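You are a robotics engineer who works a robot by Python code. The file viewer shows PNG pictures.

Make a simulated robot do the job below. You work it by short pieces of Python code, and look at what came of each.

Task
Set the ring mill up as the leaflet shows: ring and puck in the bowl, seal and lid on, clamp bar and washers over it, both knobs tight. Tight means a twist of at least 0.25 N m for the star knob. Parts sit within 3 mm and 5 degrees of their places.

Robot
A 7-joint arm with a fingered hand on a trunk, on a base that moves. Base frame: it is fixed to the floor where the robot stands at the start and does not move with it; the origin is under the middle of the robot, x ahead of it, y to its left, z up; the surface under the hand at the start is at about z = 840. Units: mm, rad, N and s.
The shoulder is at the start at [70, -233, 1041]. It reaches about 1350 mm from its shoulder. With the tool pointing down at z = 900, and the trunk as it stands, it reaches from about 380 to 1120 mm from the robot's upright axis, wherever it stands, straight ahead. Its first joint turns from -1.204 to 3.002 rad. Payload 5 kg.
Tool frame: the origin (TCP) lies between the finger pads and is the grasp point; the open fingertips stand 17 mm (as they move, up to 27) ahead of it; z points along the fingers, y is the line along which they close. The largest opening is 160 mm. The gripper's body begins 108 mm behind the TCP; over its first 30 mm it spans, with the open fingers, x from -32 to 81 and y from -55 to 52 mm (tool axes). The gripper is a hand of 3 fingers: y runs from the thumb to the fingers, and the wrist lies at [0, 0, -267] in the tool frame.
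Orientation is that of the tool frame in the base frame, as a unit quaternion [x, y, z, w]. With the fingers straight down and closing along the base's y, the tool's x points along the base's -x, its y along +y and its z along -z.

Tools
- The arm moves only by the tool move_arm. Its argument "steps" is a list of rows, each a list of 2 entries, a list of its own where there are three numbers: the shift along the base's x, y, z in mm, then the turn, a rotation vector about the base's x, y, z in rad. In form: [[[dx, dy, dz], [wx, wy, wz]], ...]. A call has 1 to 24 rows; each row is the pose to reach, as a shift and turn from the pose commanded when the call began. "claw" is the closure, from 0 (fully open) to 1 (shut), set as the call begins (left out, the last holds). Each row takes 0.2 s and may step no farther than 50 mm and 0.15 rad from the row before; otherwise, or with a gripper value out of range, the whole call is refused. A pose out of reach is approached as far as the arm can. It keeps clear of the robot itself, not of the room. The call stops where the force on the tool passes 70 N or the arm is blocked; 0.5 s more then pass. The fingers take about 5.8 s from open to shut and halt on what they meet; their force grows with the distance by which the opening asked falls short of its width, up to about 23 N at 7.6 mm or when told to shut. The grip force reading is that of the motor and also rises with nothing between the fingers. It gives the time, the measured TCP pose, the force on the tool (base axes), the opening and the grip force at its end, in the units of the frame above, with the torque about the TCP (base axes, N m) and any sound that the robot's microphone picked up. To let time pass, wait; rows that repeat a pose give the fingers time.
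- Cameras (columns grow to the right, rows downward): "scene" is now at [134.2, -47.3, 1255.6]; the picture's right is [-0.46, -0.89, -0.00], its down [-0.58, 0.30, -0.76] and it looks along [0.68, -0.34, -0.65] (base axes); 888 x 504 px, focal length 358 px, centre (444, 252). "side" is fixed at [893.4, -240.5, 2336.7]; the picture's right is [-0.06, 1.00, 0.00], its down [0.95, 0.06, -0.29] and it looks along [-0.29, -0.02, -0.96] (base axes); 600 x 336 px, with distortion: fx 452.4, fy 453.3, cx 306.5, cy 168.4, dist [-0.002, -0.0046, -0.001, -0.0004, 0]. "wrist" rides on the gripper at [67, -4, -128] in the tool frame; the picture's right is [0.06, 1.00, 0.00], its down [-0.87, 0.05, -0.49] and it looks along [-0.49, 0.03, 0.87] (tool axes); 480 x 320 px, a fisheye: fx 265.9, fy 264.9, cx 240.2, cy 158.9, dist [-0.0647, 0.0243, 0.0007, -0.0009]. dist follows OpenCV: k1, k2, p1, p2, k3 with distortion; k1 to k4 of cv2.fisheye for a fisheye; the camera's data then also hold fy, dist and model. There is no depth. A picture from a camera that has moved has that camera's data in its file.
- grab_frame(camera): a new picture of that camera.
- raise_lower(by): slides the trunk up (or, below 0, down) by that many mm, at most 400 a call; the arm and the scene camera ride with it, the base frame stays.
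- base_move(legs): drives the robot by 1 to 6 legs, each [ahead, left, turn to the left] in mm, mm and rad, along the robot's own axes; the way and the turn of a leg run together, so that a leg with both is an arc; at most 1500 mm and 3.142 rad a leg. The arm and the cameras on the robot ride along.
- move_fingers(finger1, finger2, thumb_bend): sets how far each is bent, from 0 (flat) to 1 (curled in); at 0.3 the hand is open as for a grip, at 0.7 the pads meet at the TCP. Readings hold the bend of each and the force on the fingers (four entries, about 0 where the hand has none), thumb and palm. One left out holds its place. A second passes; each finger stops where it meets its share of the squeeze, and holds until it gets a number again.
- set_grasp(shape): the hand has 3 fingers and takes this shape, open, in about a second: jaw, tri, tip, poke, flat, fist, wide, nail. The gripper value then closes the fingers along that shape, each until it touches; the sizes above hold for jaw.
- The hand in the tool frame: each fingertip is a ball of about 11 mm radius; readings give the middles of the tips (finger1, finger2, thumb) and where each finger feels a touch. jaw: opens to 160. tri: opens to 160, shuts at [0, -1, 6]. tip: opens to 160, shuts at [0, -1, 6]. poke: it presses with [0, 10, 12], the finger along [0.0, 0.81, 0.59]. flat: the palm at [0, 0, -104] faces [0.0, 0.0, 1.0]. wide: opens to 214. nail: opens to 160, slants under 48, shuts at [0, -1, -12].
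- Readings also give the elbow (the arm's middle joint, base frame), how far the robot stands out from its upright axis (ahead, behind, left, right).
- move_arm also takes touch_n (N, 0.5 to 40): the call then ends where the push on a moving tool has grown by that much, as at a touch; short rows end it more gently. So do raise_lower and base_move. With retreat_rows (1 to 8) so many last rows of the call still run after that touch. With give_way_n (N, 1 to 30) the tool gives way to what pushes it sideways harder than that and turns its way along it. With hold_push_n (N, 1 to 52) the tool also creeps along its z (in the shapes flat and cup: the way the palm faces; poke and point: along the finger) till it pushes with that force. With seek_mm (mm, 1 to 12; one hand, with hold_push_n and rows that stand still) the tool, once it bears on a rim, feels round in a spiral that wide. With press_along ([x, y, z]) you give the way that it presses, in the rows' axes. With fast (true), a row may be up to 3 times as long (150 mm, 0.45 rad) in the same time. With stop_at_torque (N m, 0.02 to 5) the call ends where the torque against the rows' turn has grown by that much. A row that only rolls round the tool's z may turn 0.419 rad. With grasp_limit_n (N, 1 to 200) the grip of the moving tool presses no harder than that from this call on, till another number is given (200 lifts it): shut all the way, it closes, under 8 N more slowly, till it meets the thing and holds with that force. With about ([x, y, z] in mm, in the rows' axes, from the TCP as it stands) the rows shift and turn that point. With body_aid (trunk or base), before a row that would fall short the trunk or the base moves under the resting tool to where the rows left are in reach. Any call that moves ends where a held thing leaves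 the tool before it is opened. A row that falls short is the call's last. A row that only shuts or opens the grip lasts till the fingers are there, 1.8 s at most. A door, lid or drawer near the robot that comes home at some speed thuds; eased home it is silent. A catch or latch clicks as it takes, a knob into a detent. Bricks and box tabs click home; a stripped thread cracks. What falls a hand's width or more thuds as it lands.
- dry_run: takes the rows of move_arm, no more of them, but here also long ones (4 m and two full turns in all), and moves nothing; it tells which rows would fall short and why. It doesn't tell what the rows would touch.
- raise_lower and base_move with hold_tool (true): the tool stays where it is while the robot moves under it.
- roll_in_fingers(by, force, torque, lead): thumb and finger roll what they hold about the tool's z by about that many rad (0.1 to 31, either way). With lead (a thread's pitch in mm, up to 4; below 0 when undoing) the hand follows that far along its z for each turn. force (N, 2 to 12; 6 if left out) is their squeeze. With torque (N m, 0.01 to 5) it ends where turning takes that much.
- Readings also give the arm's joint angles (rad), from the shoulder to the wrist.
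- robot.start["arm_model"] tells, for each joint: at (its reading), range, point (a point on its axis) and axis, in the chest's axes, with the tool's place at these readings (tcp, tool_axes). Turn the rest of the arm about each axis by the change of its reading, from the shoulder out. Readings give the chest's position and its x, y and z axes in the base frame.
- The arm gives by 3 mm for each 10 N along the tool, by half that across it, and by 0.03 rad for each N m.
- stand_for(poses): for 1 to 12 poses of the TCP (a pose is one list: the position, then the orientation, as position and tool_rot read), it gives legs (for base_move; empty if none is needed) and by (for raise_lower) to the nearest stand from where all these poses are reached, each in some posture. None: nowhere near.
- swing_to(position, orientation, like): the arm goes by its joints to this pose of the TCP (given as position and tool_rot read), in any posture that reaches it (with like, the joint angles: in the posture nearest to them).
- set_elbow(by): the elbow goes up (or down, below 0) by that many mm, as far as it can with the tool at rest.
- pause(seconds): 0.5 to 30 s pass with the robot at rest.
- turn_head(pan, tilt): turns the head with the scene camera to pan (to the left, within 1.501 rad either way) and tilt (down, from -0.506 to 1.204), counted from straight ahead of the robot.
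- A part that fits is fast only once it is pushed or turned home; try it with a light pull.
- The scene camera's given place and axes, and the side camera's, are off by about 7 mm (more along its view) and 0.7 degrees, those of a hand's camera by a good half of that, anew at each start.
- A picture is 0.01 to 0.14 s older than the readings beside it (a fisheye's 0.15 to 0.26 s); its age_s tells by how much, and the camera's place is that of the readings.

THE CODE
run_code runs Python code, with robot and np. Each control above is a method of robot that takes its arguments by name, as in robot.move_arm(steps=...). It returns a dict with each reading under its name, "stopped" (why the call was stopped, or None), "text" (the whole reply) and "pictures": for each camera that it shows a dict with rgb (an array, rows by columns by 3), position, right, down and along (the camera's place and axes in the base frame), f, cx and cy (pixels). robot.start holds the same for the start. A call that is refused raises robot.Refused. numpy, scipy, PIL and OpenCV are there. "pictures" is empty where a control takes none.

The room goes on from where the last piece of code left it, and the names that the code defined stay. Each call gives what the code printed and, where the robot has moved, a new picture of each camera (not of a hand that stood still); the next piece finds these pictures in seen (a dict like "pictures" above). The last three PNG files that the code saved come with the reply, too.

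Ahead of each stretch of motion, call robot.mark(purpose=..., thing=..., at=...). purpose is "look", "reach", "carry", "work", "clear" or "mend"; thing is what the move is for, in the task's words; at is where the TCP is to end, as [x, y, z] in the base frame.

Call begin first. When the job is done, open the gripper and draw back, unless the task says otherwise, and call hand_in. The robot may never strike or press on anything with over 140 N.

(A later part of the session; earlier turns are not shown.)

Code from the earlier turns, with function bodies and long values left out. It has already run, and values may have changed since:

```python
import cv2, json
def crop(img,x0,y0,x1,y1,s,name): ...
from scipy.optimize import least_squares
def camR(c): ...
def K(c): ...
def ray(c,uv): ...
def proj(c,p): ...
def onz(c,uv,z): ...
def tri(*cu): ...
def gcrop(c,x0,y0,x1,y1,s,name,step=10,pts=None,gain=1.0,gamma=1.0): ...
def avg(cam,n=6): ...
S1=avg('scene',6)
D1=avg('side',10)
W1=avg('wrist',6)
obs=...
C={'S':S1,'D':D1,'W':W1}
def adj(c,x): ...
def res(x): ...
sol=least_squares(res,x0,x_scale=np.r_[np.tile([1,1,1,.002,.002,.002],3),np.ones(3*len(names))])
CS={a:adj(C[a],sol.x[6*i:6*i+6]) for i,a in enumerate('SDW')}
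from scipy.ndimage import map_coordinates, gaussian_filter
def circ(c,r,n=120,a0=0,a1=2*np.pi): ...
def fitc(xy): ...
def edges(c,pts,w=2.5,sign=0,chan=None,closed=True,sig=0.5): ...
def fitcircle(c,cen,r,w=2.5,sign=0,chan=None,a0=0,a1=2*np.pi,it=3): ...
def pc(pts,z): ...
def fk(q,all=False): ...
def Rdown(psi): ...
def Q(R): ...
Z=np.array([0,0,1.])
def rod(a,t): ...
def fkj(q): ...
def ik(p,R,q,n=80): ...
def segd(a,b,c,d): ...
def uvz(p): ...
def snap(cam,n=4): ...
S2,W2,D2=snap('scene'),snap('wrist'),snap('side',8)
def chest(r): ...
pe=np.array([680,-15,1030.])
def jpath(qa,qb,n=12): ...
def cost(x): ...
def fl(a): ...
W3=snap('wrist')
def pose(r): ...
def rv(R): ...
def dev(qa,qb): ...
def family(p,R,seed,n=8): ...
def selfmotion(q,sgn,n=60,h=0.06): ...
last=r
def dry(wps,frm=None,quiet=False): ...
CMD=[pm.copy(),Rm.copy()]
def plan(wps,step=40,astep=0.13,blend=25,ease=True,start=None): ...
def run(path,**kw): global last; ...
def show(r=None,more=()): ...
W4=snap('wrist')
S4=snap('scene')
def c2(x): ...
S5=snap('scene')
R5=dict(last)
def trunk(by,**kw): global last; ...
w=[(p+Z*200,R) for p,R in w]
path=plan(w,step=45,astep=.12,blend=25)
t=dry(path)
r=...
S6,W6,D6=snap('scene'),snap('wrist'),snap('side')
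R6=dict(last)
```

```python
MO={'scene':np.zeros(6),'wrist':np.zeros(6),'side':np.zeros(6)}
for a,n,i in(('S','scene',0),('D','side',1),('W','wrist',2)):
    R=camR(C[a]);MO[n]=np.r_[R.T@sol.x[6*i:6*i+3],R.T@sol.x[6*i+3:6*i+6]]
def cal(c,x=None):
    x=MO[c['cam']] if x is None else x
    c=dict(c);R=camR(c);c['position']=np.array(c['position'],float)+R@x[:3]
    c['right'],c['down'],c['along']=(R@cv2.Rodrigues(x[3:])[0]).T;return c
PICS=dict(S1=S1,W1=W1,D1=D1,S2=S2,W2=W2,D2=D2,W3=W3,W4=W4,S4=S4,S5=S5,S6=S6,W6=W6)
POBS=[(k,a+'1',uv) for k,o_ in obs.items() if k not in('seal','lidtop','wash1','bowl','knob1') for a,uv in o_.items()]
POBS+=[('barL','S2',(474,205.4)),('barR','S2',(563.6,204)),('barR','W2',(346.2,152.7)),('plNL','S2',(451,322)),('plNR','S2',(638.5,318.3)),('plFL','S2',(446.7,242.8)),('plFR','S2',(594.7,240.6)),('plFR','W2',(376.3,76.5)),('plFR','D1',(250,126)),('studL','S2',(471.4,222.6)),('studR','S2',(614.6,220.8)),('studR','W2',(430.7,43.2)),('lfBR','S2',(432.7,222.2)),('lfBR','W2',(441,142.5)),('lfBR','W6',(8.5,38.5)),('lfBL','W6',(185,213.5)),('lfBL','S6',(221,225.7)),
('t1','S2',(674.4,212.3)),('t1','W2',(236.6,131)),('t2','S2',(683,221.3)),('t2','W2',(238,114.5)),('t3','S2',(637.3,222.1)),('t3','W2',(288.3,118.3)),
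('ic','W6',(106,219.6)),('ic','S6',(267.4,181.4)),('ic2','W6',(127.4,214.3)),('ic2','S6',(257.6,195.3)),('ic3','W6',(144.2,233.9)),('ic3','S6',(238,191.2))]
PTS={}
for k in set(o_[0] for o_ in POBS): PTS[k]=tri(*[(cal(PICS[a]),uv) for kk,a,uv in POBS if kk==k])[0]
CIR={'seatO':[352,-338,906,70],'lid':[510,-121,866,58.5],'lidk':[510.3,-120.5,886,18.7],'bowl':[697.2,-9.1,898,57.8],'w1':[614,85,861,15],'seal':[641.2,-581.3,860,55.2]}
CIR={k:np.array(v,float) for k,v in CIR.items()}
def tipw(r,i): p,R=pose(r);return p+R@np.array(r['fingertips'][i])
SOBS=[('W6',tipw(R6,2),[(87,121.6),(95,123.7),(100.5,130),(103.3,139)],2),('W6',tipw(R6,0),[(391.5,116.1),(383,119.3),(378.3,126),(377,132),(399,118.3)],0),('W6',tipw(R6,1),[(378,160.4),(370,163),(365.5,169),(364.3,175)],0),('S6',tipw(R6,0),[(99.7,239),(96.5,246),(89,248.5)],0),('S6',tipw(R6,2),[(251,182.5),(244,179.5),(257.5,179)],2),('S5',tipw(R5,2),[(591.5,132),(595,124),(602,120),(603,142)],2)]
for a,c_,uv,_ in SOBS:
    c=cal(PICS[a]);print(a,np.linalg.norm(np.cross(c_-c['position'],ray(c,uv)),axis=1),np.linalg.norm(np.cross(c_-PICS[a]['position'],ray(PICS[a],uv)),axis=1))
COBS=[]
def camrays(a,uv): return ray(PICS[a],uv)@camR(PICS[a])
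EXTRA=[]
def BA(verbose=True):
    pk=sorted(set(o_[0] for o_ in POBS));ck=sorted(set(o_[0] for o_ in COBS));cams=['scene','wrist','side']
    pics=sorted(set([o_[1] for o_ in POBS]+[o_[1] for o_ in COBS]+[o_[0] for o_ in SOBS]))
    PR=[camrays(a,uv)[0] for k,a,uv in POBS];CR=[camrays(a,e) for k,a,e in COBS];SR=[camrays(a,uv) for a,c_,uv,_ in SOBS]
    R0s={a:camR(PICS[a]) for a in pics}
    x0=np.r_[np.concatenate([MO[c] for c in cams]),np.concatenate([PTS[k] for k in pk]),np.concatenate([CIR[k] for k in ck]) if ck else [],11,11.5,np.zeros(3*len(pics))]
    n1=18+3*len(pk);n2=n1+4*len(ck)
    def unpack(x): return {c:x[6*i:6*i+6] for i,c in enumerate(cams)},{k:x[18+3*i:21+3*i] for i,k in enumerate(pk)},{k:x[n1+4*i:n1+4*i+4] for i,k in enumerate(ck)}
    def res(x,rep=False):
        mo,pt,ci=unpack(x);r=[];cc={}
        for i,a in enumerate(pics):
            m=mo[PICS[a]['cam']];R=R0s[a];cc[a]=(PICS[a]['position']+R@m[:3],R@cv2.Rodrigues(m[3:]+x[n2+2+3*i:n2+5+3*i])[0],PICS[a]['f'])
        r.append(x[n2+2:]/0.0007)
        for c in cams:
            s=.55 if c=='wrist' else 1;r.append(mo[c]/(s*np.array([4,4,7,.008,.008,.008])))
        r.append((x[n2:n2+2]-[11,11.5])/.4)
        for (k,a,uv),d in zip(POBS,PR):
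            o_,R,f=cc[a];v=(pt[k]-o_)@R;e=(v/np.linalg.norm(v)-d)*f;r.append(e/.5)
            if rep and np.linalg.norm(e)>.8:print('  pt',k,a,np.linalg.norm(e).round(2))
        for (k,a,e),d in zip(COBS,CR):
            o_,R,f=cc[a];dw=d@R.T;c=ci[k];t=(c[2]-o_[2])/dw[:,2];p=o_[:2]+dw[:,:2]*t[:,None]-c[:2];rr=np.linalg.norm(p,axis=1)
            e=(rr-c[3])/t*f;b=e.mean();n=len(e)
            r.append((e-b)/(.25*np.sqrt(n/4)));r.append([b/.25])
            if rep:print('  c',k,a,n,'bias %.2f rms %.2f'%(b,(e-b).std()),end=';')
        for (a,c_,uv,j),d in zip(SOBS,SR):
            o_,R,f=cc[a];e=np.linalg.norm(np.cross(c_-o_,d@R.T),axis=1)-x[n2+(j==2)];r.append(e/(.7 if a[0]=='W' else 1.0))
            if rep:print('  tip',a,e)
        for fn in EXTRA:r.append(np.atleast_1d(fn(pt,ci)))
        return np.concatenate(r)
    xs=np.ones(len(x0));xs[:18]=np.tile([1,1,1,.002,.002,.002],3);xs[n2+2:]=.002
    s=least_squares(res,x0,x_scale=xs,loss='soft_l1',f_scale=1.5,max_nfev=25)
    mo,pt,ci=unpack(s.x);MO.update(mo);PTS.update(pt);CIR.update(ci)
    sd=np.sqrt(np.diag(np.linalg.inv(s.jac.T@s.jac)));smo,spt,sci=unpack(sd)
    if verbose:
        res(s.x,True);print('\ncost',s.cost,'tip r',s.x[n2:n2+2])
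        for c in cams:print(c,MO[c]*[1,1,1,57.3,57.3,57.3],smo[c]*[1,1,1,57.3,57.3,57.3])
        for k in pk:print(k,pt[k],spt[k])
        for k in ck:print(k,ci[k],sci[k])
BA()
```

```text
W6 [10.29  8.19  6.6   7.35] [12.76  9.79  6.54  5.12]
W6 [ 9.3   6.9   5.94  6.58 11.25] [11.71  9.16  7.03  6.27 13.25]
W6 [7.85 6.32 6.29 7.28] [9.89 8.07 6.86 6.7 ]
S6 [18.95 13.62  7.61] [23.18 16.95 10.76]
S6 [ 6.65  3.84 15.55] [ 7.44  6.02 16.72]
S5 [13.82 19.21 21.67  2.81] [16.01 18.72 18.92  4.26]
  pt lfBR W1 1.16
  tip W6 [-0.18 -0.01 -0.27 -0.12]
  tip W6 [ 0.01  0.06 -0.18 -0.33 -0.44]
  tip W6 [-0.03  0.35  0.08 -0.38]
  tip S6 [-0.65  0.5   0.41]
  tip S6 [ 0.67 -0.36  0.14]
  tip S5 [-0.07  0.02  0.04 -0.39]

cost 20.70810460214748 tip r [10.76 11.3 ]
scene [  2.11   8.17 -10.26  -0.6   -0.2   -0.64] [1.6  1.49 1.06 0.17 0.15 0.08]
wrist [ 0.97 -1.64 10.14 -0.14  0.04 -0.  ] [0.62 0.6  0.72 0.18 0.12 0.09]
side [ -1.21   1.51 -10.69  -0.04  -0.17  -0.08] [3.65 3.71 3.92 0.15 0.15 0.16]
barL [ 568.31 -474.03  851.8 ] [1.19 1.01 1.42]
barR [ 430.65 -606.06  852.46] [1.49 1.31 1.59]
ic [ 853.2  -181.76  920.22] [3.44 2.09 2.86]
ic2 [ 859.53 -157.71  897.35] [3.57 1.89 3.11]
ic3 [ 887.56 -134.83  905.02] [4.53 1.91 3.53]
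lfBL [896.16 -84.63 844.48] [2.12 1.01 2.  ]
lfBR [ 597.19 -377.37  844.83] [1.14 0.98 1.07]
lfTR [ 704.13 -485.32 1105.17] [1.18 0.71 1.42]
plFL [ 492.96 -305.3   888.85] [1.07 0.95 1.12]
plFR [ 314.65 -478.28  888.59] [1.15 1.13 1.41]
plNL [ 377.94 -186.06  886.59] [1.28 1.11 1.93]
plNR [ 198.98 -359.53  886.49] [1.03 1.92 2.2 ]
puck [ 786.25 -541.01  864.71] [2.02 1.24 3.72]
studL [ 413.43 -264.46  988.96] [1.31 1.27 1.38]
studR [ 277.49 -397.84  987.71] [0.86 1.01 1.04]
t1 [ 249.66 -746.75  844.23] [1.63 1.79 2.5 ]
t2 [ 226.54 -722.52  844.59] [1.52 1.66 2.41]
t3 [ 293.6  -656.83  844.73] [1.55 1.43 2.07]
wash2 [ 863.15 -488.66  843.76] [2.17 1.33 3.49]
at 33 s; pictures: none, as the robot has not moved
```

```python
def reinit(k,z):
    c=CIR[k];uv=proj(CS['S'],circ(c[:3],c[3],30));x,_=fitc(onz(cal(S1),uv,z));CIR[k]=np.array([x[0],x[1],z,x[2]])
for k,z in dict(seatO=893,lid=850,lidk=871,bowl=884,w1=845,seal=843).items():reinit(k,z)
def ridge(c,pts,w=3,chan=(1,-1,0)):
    g=gaussian_filter(c['rgb'].astype(float)@np.array(chan,float),.5)
    uv=proj(c,pts);t=np.gradient(uv,axis=0);n=np.c_[t[:,1],-t[:,0]];n/=np.linalg.norm(n,axis=1,keepdims=True)
    s=np.arange(-w,w+.01,.1);out=[]
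    for p,nn in zip(uv,n):
        q=p+s[:,None]*nn;f=map_coordinates(g,[q[:,1],q[:,0]],order=1);h=(f.max()+max(f[0],f[-1]))/2
        if f.max()-max(f[0],f[-1])>18:
            ww=np.maximum(f-h,0);out.append(p+nn*(s*ww).sum()/ww.sum())
    return np.array(out)
def addc(k,a,sign=0,w=2.5,a0=0,a1=2*np.pi,keep=None,n=60,tol=1.0):
    global COBS
    c=cal(PICS[a]);pts=circ(CIR[k][:3],CIR[k][3],n,a0,a1)
    e=ridge(c,pts,w+2.5) if k.startswith('seal') else edges(c,pts,w,sign)
    if keep is not None:e=e[[keep(*p) for p in e]]
    P_=onz(c,e,CIR[k][2]);x,_=fitc(P_);d=np.linalg.norm(CIR[k][:3]-c['position'])/c['f']
    e=e[abs(np.hypot(P_[:,0]-x[0],P_[:,1]-x[1])-x[2])<tol*d]
    COBS=[o_ for o_ in COBS if not(o_[0]==k and o_[1]==a)]+[(k,a,e)]
def far(k,a,half=100):
    d=CIR[k][:2]-PICS[a]['position'][:2];t=np.arctan2(d[1],d[0]);return dict(a0=t-np.radians(half),a1=t+np.radians(half))
for it in range(2):
    for a in('S1','S2','S6','D2','W2'):addc('seatO',a,-1)
    for a in('S1','S2','S6'):addc('bowl',a,1);addc('lid',a,1,**far('lid',a));addc('w1',a,1,w=2,**far('w1',a,110))
    addc('bowl','W6',1,w=4);addc('w1','W6',1,w=4);addc('lid','D2',1);addc('w1','D2',1);addc('bowl','D2',1,**far('bowl','D2'));addc('lid','W1',1,**far('lid','W1'))
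    for a in('S1','S2','S6','D2','W1'):addc('seal',a)
    BA(it==1)
def overlay(a,ks=None):
    c=cal(PICS[a]) if isinstance(a,str) else cal(a);return np.concatenate([proj(c,circ(CIR[k][:3],CIR[k][3],60)) for k in (ks or CIR)])
gcrop(W6,70,10,360,170,5,'a.png',pts=overlay('W6',['bowl','w1']));gcrop(S6,140,160,660,395,3,'b.png',pts=overlay('S6'),step=20)
```

```text
pt lfBR W1 0.88
  c seatO S1 60 bias -0.02 rms 0.21;  c seatO S2 60 bias 0.01 rms 0.21;  c seatO S6 60 bias 0.00 rms 0.25;  c seatO D2 59 bias 0.02 rms 0.23;  c seatO W2 57 bias -0.00 rms 0.15;  c bowl S1 56 bias -0.01 rms 0.29;  c lid S1 60 bias -0.09 rms 0.20;  c w1 S1 60 bias -0.03 rms 0.17;  c bowl S2 60 bias 0.03 rms 0.21;  c lid S2 60 bias -0.08 rms 0.17;  c w1 S2 60 bias -0.07 rms 0.20;  c bowl S6 56 bias 0.06 rms 0.26;  c lid S6 60 bias -0.07 rms 0.16;  c w1 S6 60 bias -0.08 rms 0.17;  c bowl W6 60 bias 0.06 rms 0.24;  c w1 W6 60 bias 0.16 rms 0.36;  c lid D2 59 bias 0.25 rms 0.24;  c w1 D2 58 bias -0.09 rms 0.35;  c bowl D2 35 bias -1.15 rms 0.86;  c lid W1 60 bias 0.25 rms 0.19;  c seal S1 60 bias 0.03 rms 0.18;  c seal S2 60 bias -0.03 rms 0.17;  c seal S6 60 bias -0.06 rms 0.15;  c seal D2 57 bias -0.04 rms 0.15;  c seal W1 60 bias 0.07 rms 0.09;  tip W6 [-0.55 -0.22 -0.28  0.1 ]
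  tip W6 [-0.1  -0.27 -0.55 -0.63 -0.27]
  tip W6 [-0.17  0.02 -0.29 -0.68]
  tip S6 [0.76 2.08 1.67]
  tip S6 [ 1.2  -0.44  0.95]
  tip S5 [-0.15 -0.02  0.02 -0.48]

cost 91.8671697015963 tip r [10.51 11.32]
scene [ 3.04  8.59 -9.13 -0.53 -0.22 -0.77] [0.95 0.91 0.74 0.09 0.09 0.06]
wrist [ 1.42 -1.18  9.88 -0.09  0.04 -0.05] [0.54 0.57 0.63 0.13 0.09 0.07]
side [  1.05  -1.75 -10.36  -0.13  -0.25  -0.22] [3.56 3.68 1.94 0.14 0.14 0.09]
barL [ 567.82 -474.06  852.54] [0.99 0.87 1.23]
barR [ 430.65 -605.78  853.52] [1.26 1.16 1.39]
ic [ 855.7  -182.92  918.31] [3.17 1.91 2.59]
ic2 [ 862.12 -158.72  895.19] [3.31 1.73 2.84]
ic3 [ 890.86 -135.81  902.52] [4.2  1.74 3.23]
lfBL [895.83 -84.43 844.25] [1.76 0.88 1.66]
lfBR [ 596.9  -377.41  845.22] [0.96 0.83 0.97]
lfTR [ 703.91 -484.89 1105.22] [1.11 0.68 1.28]
plFL [ 492.24 -305.56  889.44] [0.92 0.82 1.03]
plFR [ 314.6  -478.25  889.74] [1.04 0.97 1.29]
plNL [ 377.21 -186.75  887.26] [1.17 1.01 1.81]
plNR [ 199.22 -360.1   887.32] [0.89 1.76 2.02]
puck [ 786.17 -540.77  863.87] [1.81 1.13 3.42]
studL [ 412.74 -264.67  989.35] [1.24 1.18 1.31]
studR [ 277.5  -397.79  988.41] [0.78 0.85 0.92]
t1 [ 249.85 -746.04  845.98] [1.39 1.6  2.18]
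t2 [ 226.78 -721.9   846.33] [1.3  1.47 2.11]
t3 [ 293.65 -656.36  846.3 ] [1.34 1.27 1.84]
wash2 [ 863.05 -488.24  842.74] [1.93 1.18 3.13]
bowl [698.94   0.51 882.39  58.67] [0.64 0.45 0.85 0.23]
lid [ 507.27 -113.34  852.5    58.91] [0.71 0.52 0.88 0.3 ]
seal [ 643.44 -581.24  843.01   56.16] [0.94 0.72 1.   0.28]
seatO [ 345.49 -332.05  897.15   70.04] [0.69 0.65 0.8  0.22]
w1 [618.37  97.55 842.85  14.31] [0.58 0.47 0.9  0.22]
at 33 s; pictures: a.png, b.png
```

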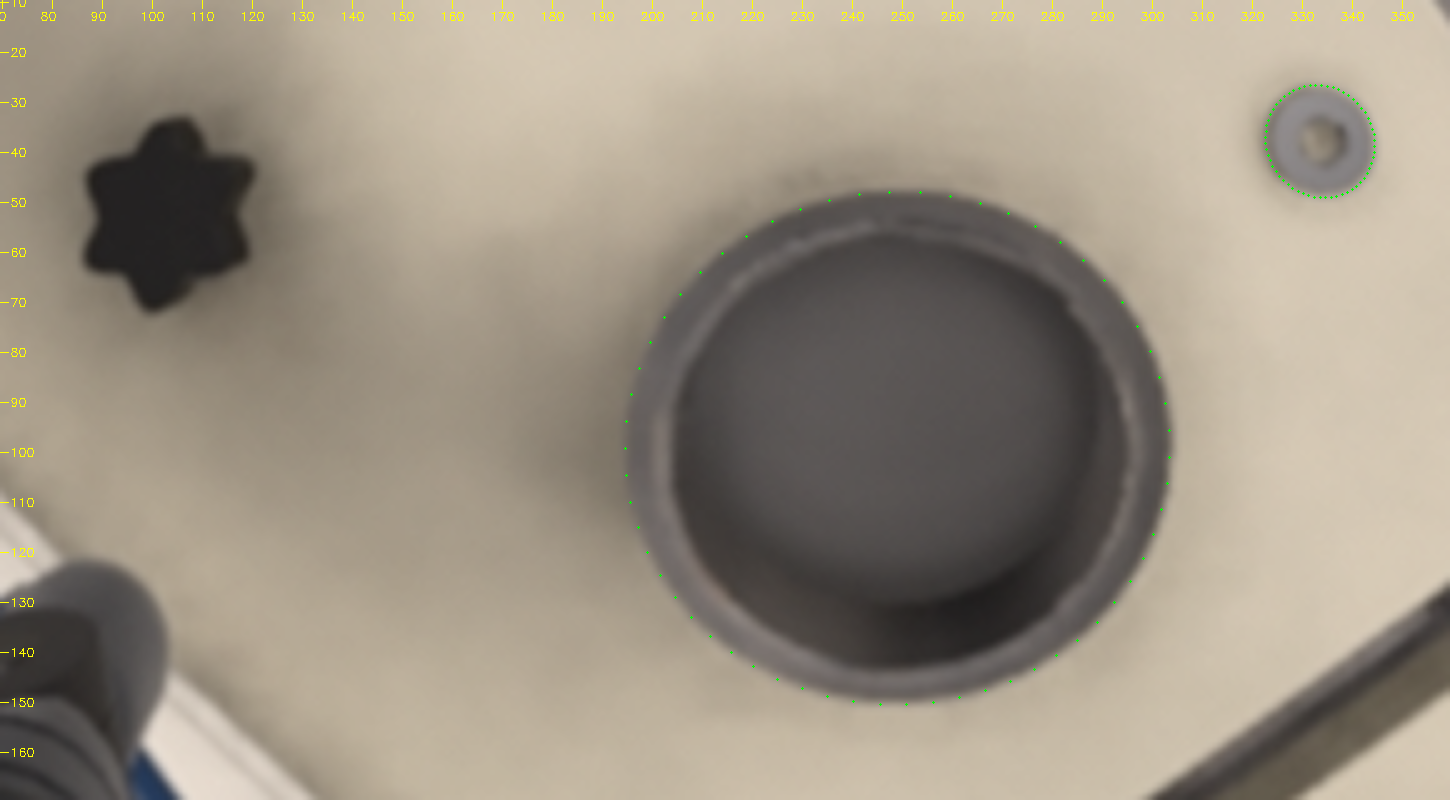

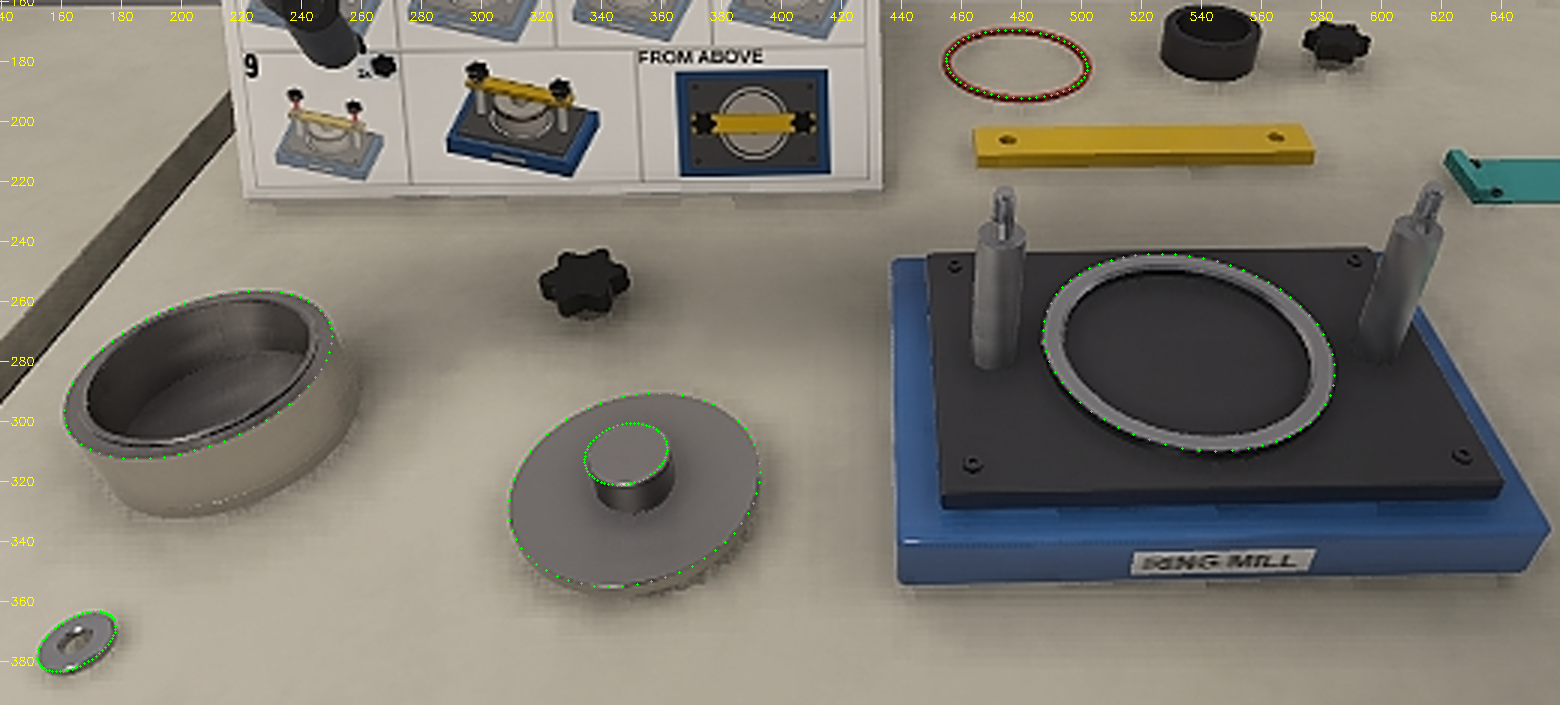

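```python
COBS=[o_ for o_ in COBS if not(o_[0]=='bowl' and o_[1]=='D2')]
def sync(ori=True):
    p,R=pose(last);CMD[0]=p
    if ori:CMD[1]=R
def hold(n=1,**kw): return run([(CMD[0].copy(),CMD[1].copy())]*n,**kw)
def A(*a): return np.array(a,float)
sync()
pb=A(698.9,0.5,879)
robot.mark(purpose='reach',thing='bowl',at=fl(pb))
r=run(plan([(pb+Z*60,Rdown(0)),pb],step=30),claw=0.1);show(r,('fingertips',))
if not r['stopped']:
    r=hold(1,claw=1.0);show(r,('fingertips','finger forces'))
```

```text
stop: None | p [698.1  -8.3 884.7] cmd [698.9   0.5 879. ] psi -0.6 z [0.004, -0.052, -0.999] | F [-1.2, -9.2, 24.1] M [-2.38, -0.01, -0.11] w 146.1 g 0.1 | q [2.243, -0.195, -1.789, 1.737, -1.147, 0.562, 1.194] chest z 1041.4 ('fingertips', [[14.5, 81.5, 6.4], [-15.2, 82.1, 5.4], [1.3, -107.9, -5.9]])
    {'touch': [None, None, [0.4, -107.4, 3.0]], "joints allow a turn about the tool's z of": [1.92, -2.269], 'stops so far': 1}
stop: None | p [697.9  -6.  884.2] cmd [698.9   0.5 879. ] psi -0.6 z [0.004, -0.052, -0.999] | F [1.0, -10.3, 18.2] M [-1.89, 0.07, 0.02] w 60.6 g 23.1 | q [2.243, -0.197, -1.789, 1.737, -1.147, 0.56, 1.196] chest z 1041.4 ('fingertips', [[15.0, 6.4, 4.1], [-15.3, 7.5, 5.4], [1.2, -98.2, -2.1]]) ('finger forces', [0.0, 2.6, 0.0, 0.0, 37.4, 0.0])
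    {'mean force': [-0.3, -4.32, 14.39], 'touch': [None, [-14.1, -2.2, 5.1], [0.0, -109.7, 2.8]], "joints allow a turn about the tool's z of": [1.92, -2.269], 'stops so far': 1}
at 40 s; pictures: scene, wrist, side
```

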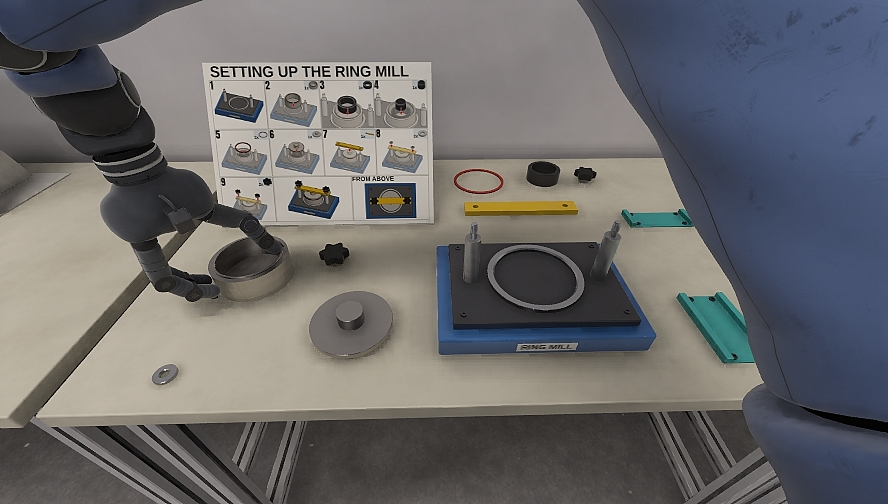

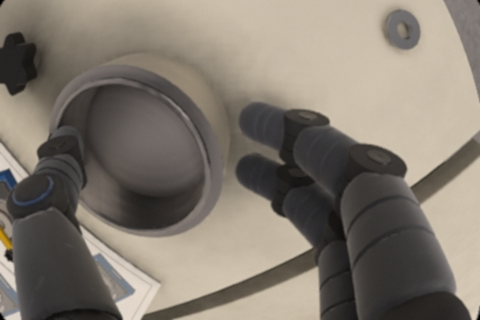

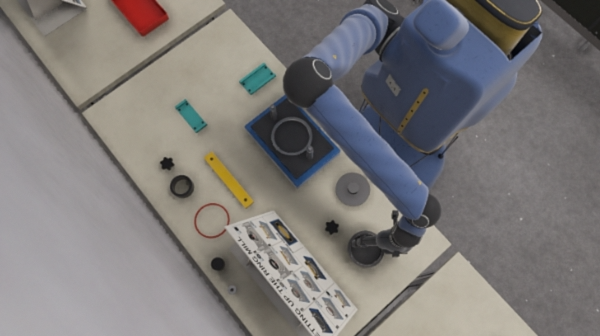

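```python
for p,R in plan([(pb+Z*60,Rdown(0)),pb],step=30,start=pose(R6)):print(p,rv(R@pose(R6)[1].T))
print(last['text'])
W7,S7=snap('wrist'),snap('scene')
print(onz(cal(W7),[(143,145)],884))
gcrop(S7,90,150,330,330,5,'a.png',gamma=.8,pts=np.r_[proj(cal(S7),[tipw(last,i) for i in range(3)]),overlay(S7,['bowl','w1'])])
```

```text
[ 682.01   -9.22 1019.52] [-0.  0.  0.]
[686.95  -6.38 995.91] [-0.  0.  0.]
[692.5   -3.19 968.11] [0. 0. 0.]
[696.72  -0.76 940.12] [0. 0. 0.]
[698.54   0.29 911.8 ] [0. 0. 0.]
[698.85   0.47 890.42] [0. 0. 0.]
[698.9   0.5 879. ] [0. 0. 0.]
t: 40.0
position: [697.9, -6.0, 884.2]
tool_rot: [0.005, 1.0, -0.026, 0.002]
contact_force: [1.0, -10.3, 18.2]
mean force: [-0.3, -4.32, 14.39]
moment: [-1.89, 0.07, 0.02]
width: 60.6
grasp_force: 23.1
shape: jaw
bend: [0.72, 0.71, 0.37]
finger forces: [0.0, 2.6, 0.0, 0.0, 37.4, 0.0]
fingertips: [[15.0, 6.4, 4.1], [-15.3, 7.5, 5.4], [1.2, -98.2, -2.1]]
touch: [-, [-14.1, -2.2, 5.1], [0.0, -109.7, 2.8]]
joint angles: [2.243, -0.197, -1.789, 1.737, -1.147, 0.56, 1.196]
elbow: [387.3, -269.7, 1375.6]
joints allow a turn about the tool's z of: [1.92, -2.269]
trunk travel left (down, up): [-432.0, 508.0]
robot x, y, heading: [94.0, 142.6, -0.788]
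stands out: [622.0, 280.0, 386.0, 316.0]
chest position: [98.4, 143.0, 1041.4]
chest axes: [[0.7044, -0.7098, -0.0037], [0.7098, 0.7044, 0.0013], [0.0017, -0.0035, 1.0]]
head pan, tilt: [-0.052, 0.679]
stops so far: 1
[699.92 -57.55 884.  ]
at 40 s; pictures: a.png
```

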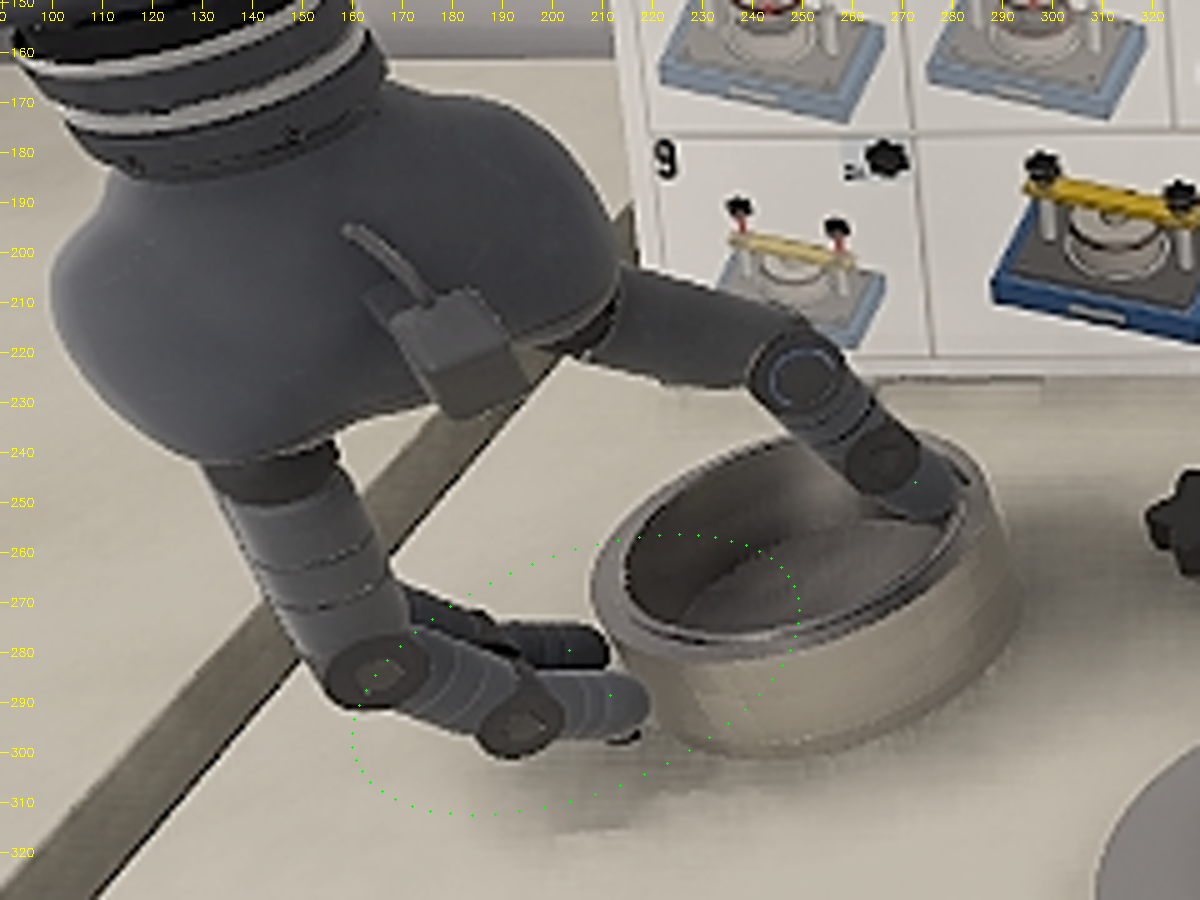

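```python
LOG=[]
_run=run
def run(path,**kw):
    r=_run(path,**kw);LOG.append(r);return r
CMD[0]=A(698.9,0.5,879);CMD[1]=Rdown(0)
robot.mark(purpose='mend',thing='bowl',at=[700,-55,945])
r=run(plan([CMD[0]+Z*40],step=12),claw=0.58);show(r,('fingertips','t'))
if not r['stopped']:
    sync()
    r=run(plan([(A(700,-55,945),Rdown(0))],step=10),claw=0.0);show(r,('fingertips','t'))
```

```text
stop: None | p [698.8  -0.5 915.9] cmd [698.9   0.5 919. ] psi 0.1 z [0.004, 0.014, -1.0] | F [0.7, 1.4, -9.9] M [0.47, -0.05, 0.08] w 62.0 g 0.0 | q [2.244, -0.157, -1.747, 1.728, -1.145, 0.607, 1.173] chest z 1040.5 ('fingertips', [[15.5, 39.5, 6.6], [-15.7, 41.6, 7.3], [0.3, -44.5, 5.0]]) ('t', 41.5)
    {'touch': [None, None, [4.0, -50.7, 17.2]], "joints allow a turn about the tool's z of": [1.92, -2.443], 'stops so far': 1}
stop: None | p [699.8 -54.8 945.4] cmd [700. -55. 945.] psi 0.2 z [-0.0, 0.018, -1.0] | F [0.3, 1.0, -10.7] M [1.05, -0.03, 0.07] w 157.8 g 0.1 | q [2.276, -0.091, -1.784, 1.71, -1.155, 0.66, 1.079] chest z 1040.6 ('fingertips', [[14.3, 91.2, 5.2], [-15.1, 90.9, 6.1], [-0.8, -86.4, 6.7]]) ('t', 43.5)
    {'touch': [None, None, [3.7, -96.0, 17.5]], "joints allow a turn about the tool's z of": [1.92, -3.142], 'stops so far': 1}
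at 43 s; pictures: scene, wrist, side
```

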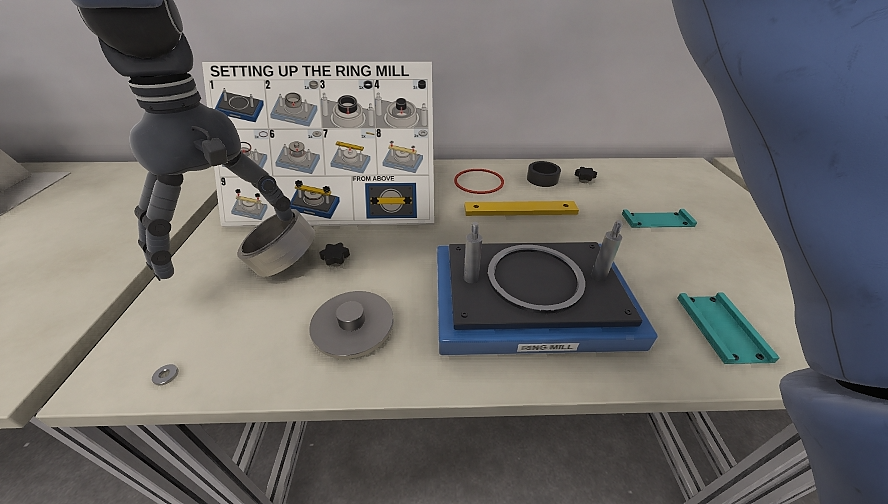

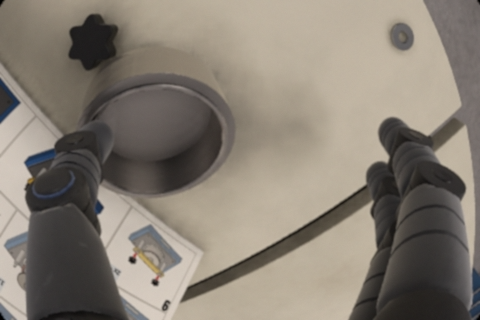

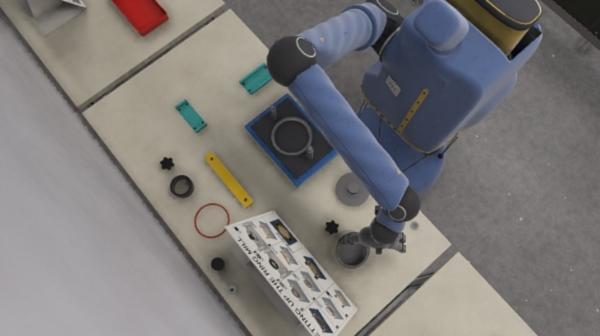

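```python
W8,S8,D8=snap('wrist'),snap('scene'),snap('side')
p,R=pose(last);tch=p+R@A(3.7,-96,17.5);print(tch,last['finger forces'])
gcrop(S8,215,160,365,300,9,'a.png',gamma=.8,pts=proj(cal(S8),[tipw(last,2),tch]))
gcrop(W8,20,10,260,220,5.5,'b.png',gamma=.7,pts=proj(cal(W8),[tipw(last,2),tch]))
gcrop(LOG[0]['pictures']['scene'],130,160,330,330,6,'c.png',gamma=.8)
```

```text
[ 696.48 -150.48  926.17] [0.0, 0.0, 0.0, 0.0, 111.5, 0.0]
Traceback (most recent call last):
  File "code37", line 6, in <module>
    gcrop(LOG[0]['pictures']['scene'],130,160,330,330,6,'c.png',gamma=.8)
          ~~~~~~~~~~~~~~~~~~^^^^^^^^^
KeyError: 'scene'
at 43 s; pictures: a.png, b.png
```

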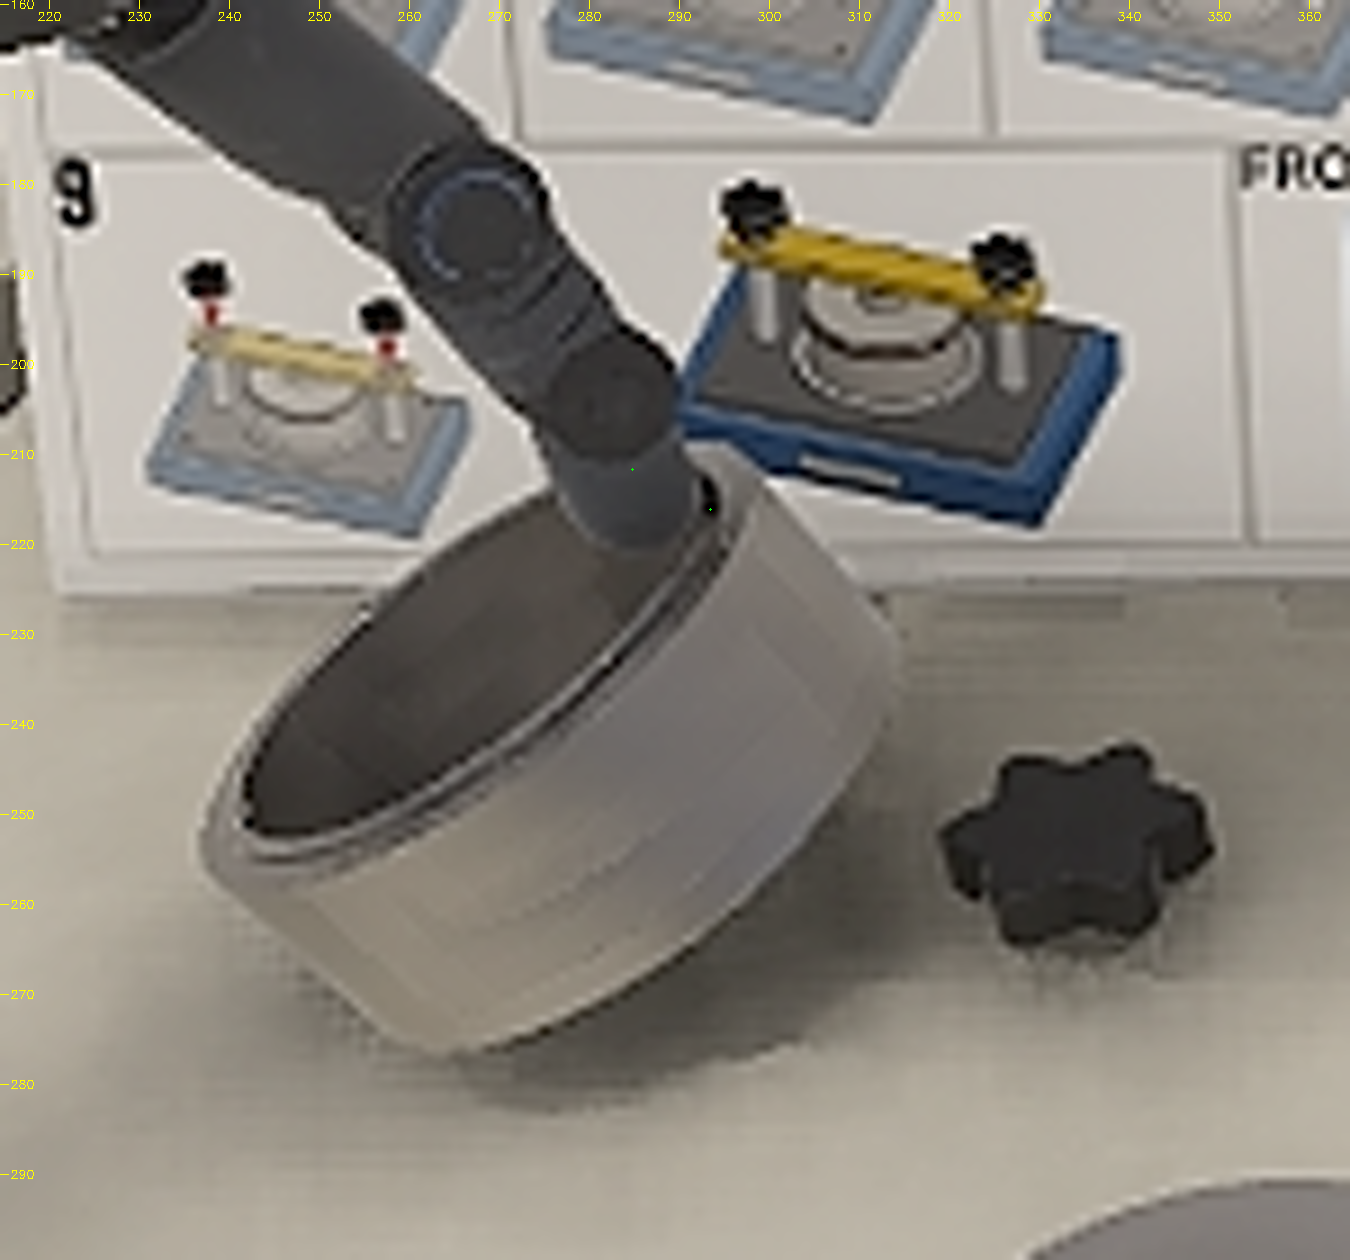

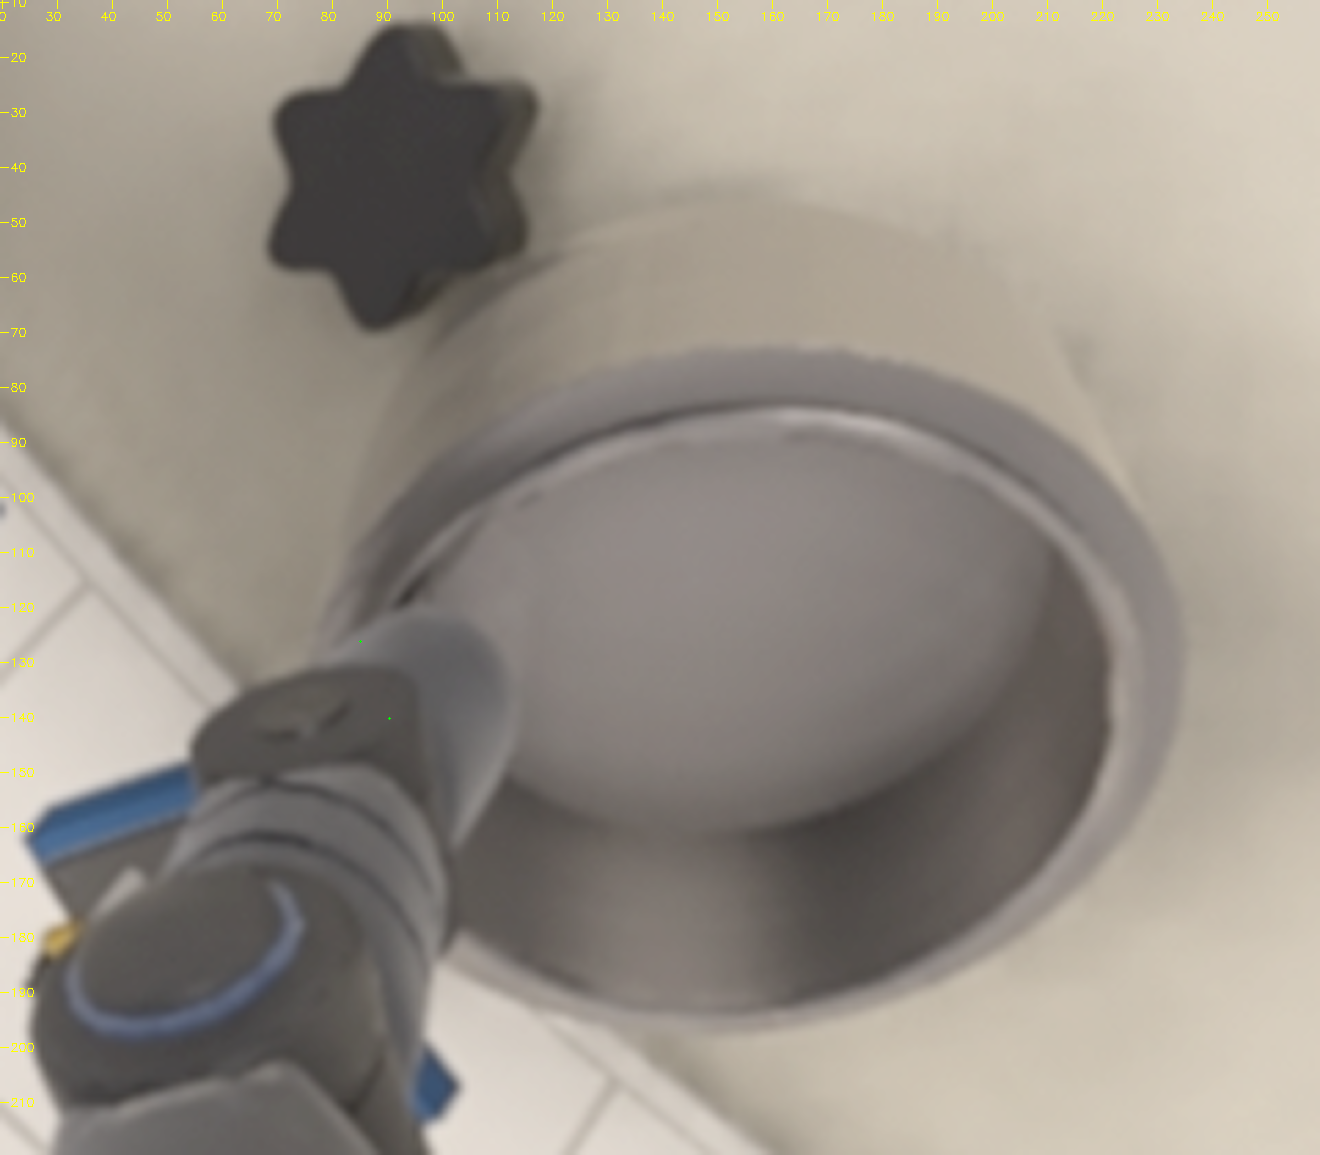

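```python
def cp(x0,y0,s,pts): return [(x0+x/s-.5,y0+y/s-.5) for x,y in pts]
sh_S=cp(215,160,9,[(199,845),(215,872),(260,882),(400,838),(560,738),(680,622),(740,530),(750,480),(725,446),(520,505),(400,585),(290,688),(225,775)])
sh_W=cp(20,10,5.5,[(760,347),(900,360),(1040,420),(1140,520),(1185,650),(1165,780),(1080,915),(920,1010),(740,1033),(580,1005),(600,368),(470,428),(380,520)])
lip_W=cp(20,10,5.5,[(770,437),(900,447),(1020,505),(1095,610),(1110,720),(1070,860),(940,975),(760,1016),(600,1000),(480,940),(620,455),(500,505)])
lipO_W=cp(20,10,5.5,[(770,407),(900,420),(1030,485),(620,425),(500,480)])
fl_W=cp(20,10,5.5,[(1050,560),(1020,670),(930,775),(780,828),(640,826),(520,780)])
bot_S=cp(215,160,9,[(430,1054),(520,1040),(640,985),(760,890),(860,770),(898,680)])
cS,cW=cal(S8),cal(W8)
def cres(c,uv,cen,n,r):
    d=ray(c,uv);t=((cen-c['position'])@n)/(d@n);return np.linalg.norm(c['position']+d*t[:,None]-cen,axis=1)-r
def f(x):
    n=A(x[3],x[4],1);n/=np.linalg.norm(n);c=x[:3]
    return np.r_[cres(cS,sh_S,c,n,58.6)*.5,cres(cW,sh_W,c,n,58.6),cres(cW,lip_W,c+n*x[5],n,x[6]),cres(cW,lipO_W,c,n,x[7]),cres(cW,fl_W,c+n*x[8],n,x[6]),cres(cS,bot_S,c+n*x[9],n,58.6)*.5]
s=least_squares(f,[697,-100,905,0,.36,4,49,52,-34,-42]);x=s.x;print(x,np.abs(s.fun).max())
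n=A(x[3],x[4],1);n/=np.linalg.norm(n);c=x[:3];print('tilt',np.degrees(np.arccos(n[2])))
for nm,q in(('touch',tch),('ball',tipw(last,2))):
    h=(q-c)@n;print(nm,'h',h,'r',np.linalg.norm(q-c-h*n))
dl=-(Z-n*n[2]);dl/=np.linalg.norm(dl);piv=c+n*x[9]+dl*58.6;print('low edge',piv)
gcrop(S8,270,195,310,235,25,'a.png',gamma=.6,step=5);gcrop(S7,255,225,300,270,22,'b.png',gamma=.6,step=5);gcrop(S7,180,265,230,310,20,'c.png',gamma=.6,step=5)
```

```text
[ 722.44 -110.05  901.63    0.3     0.3     3.91   49.89   51.87  -35.37  -44.6 ] 4.11459882416144
tilt 22.822999952569806
touch h 4.396637343021115 r 53.7815556601023
ball h 18.32331825381164 r 48.477531813294284
low edge [748.28 -83.96 837.79]
at 43 s; pictures: a.png, b.png, c.png
```

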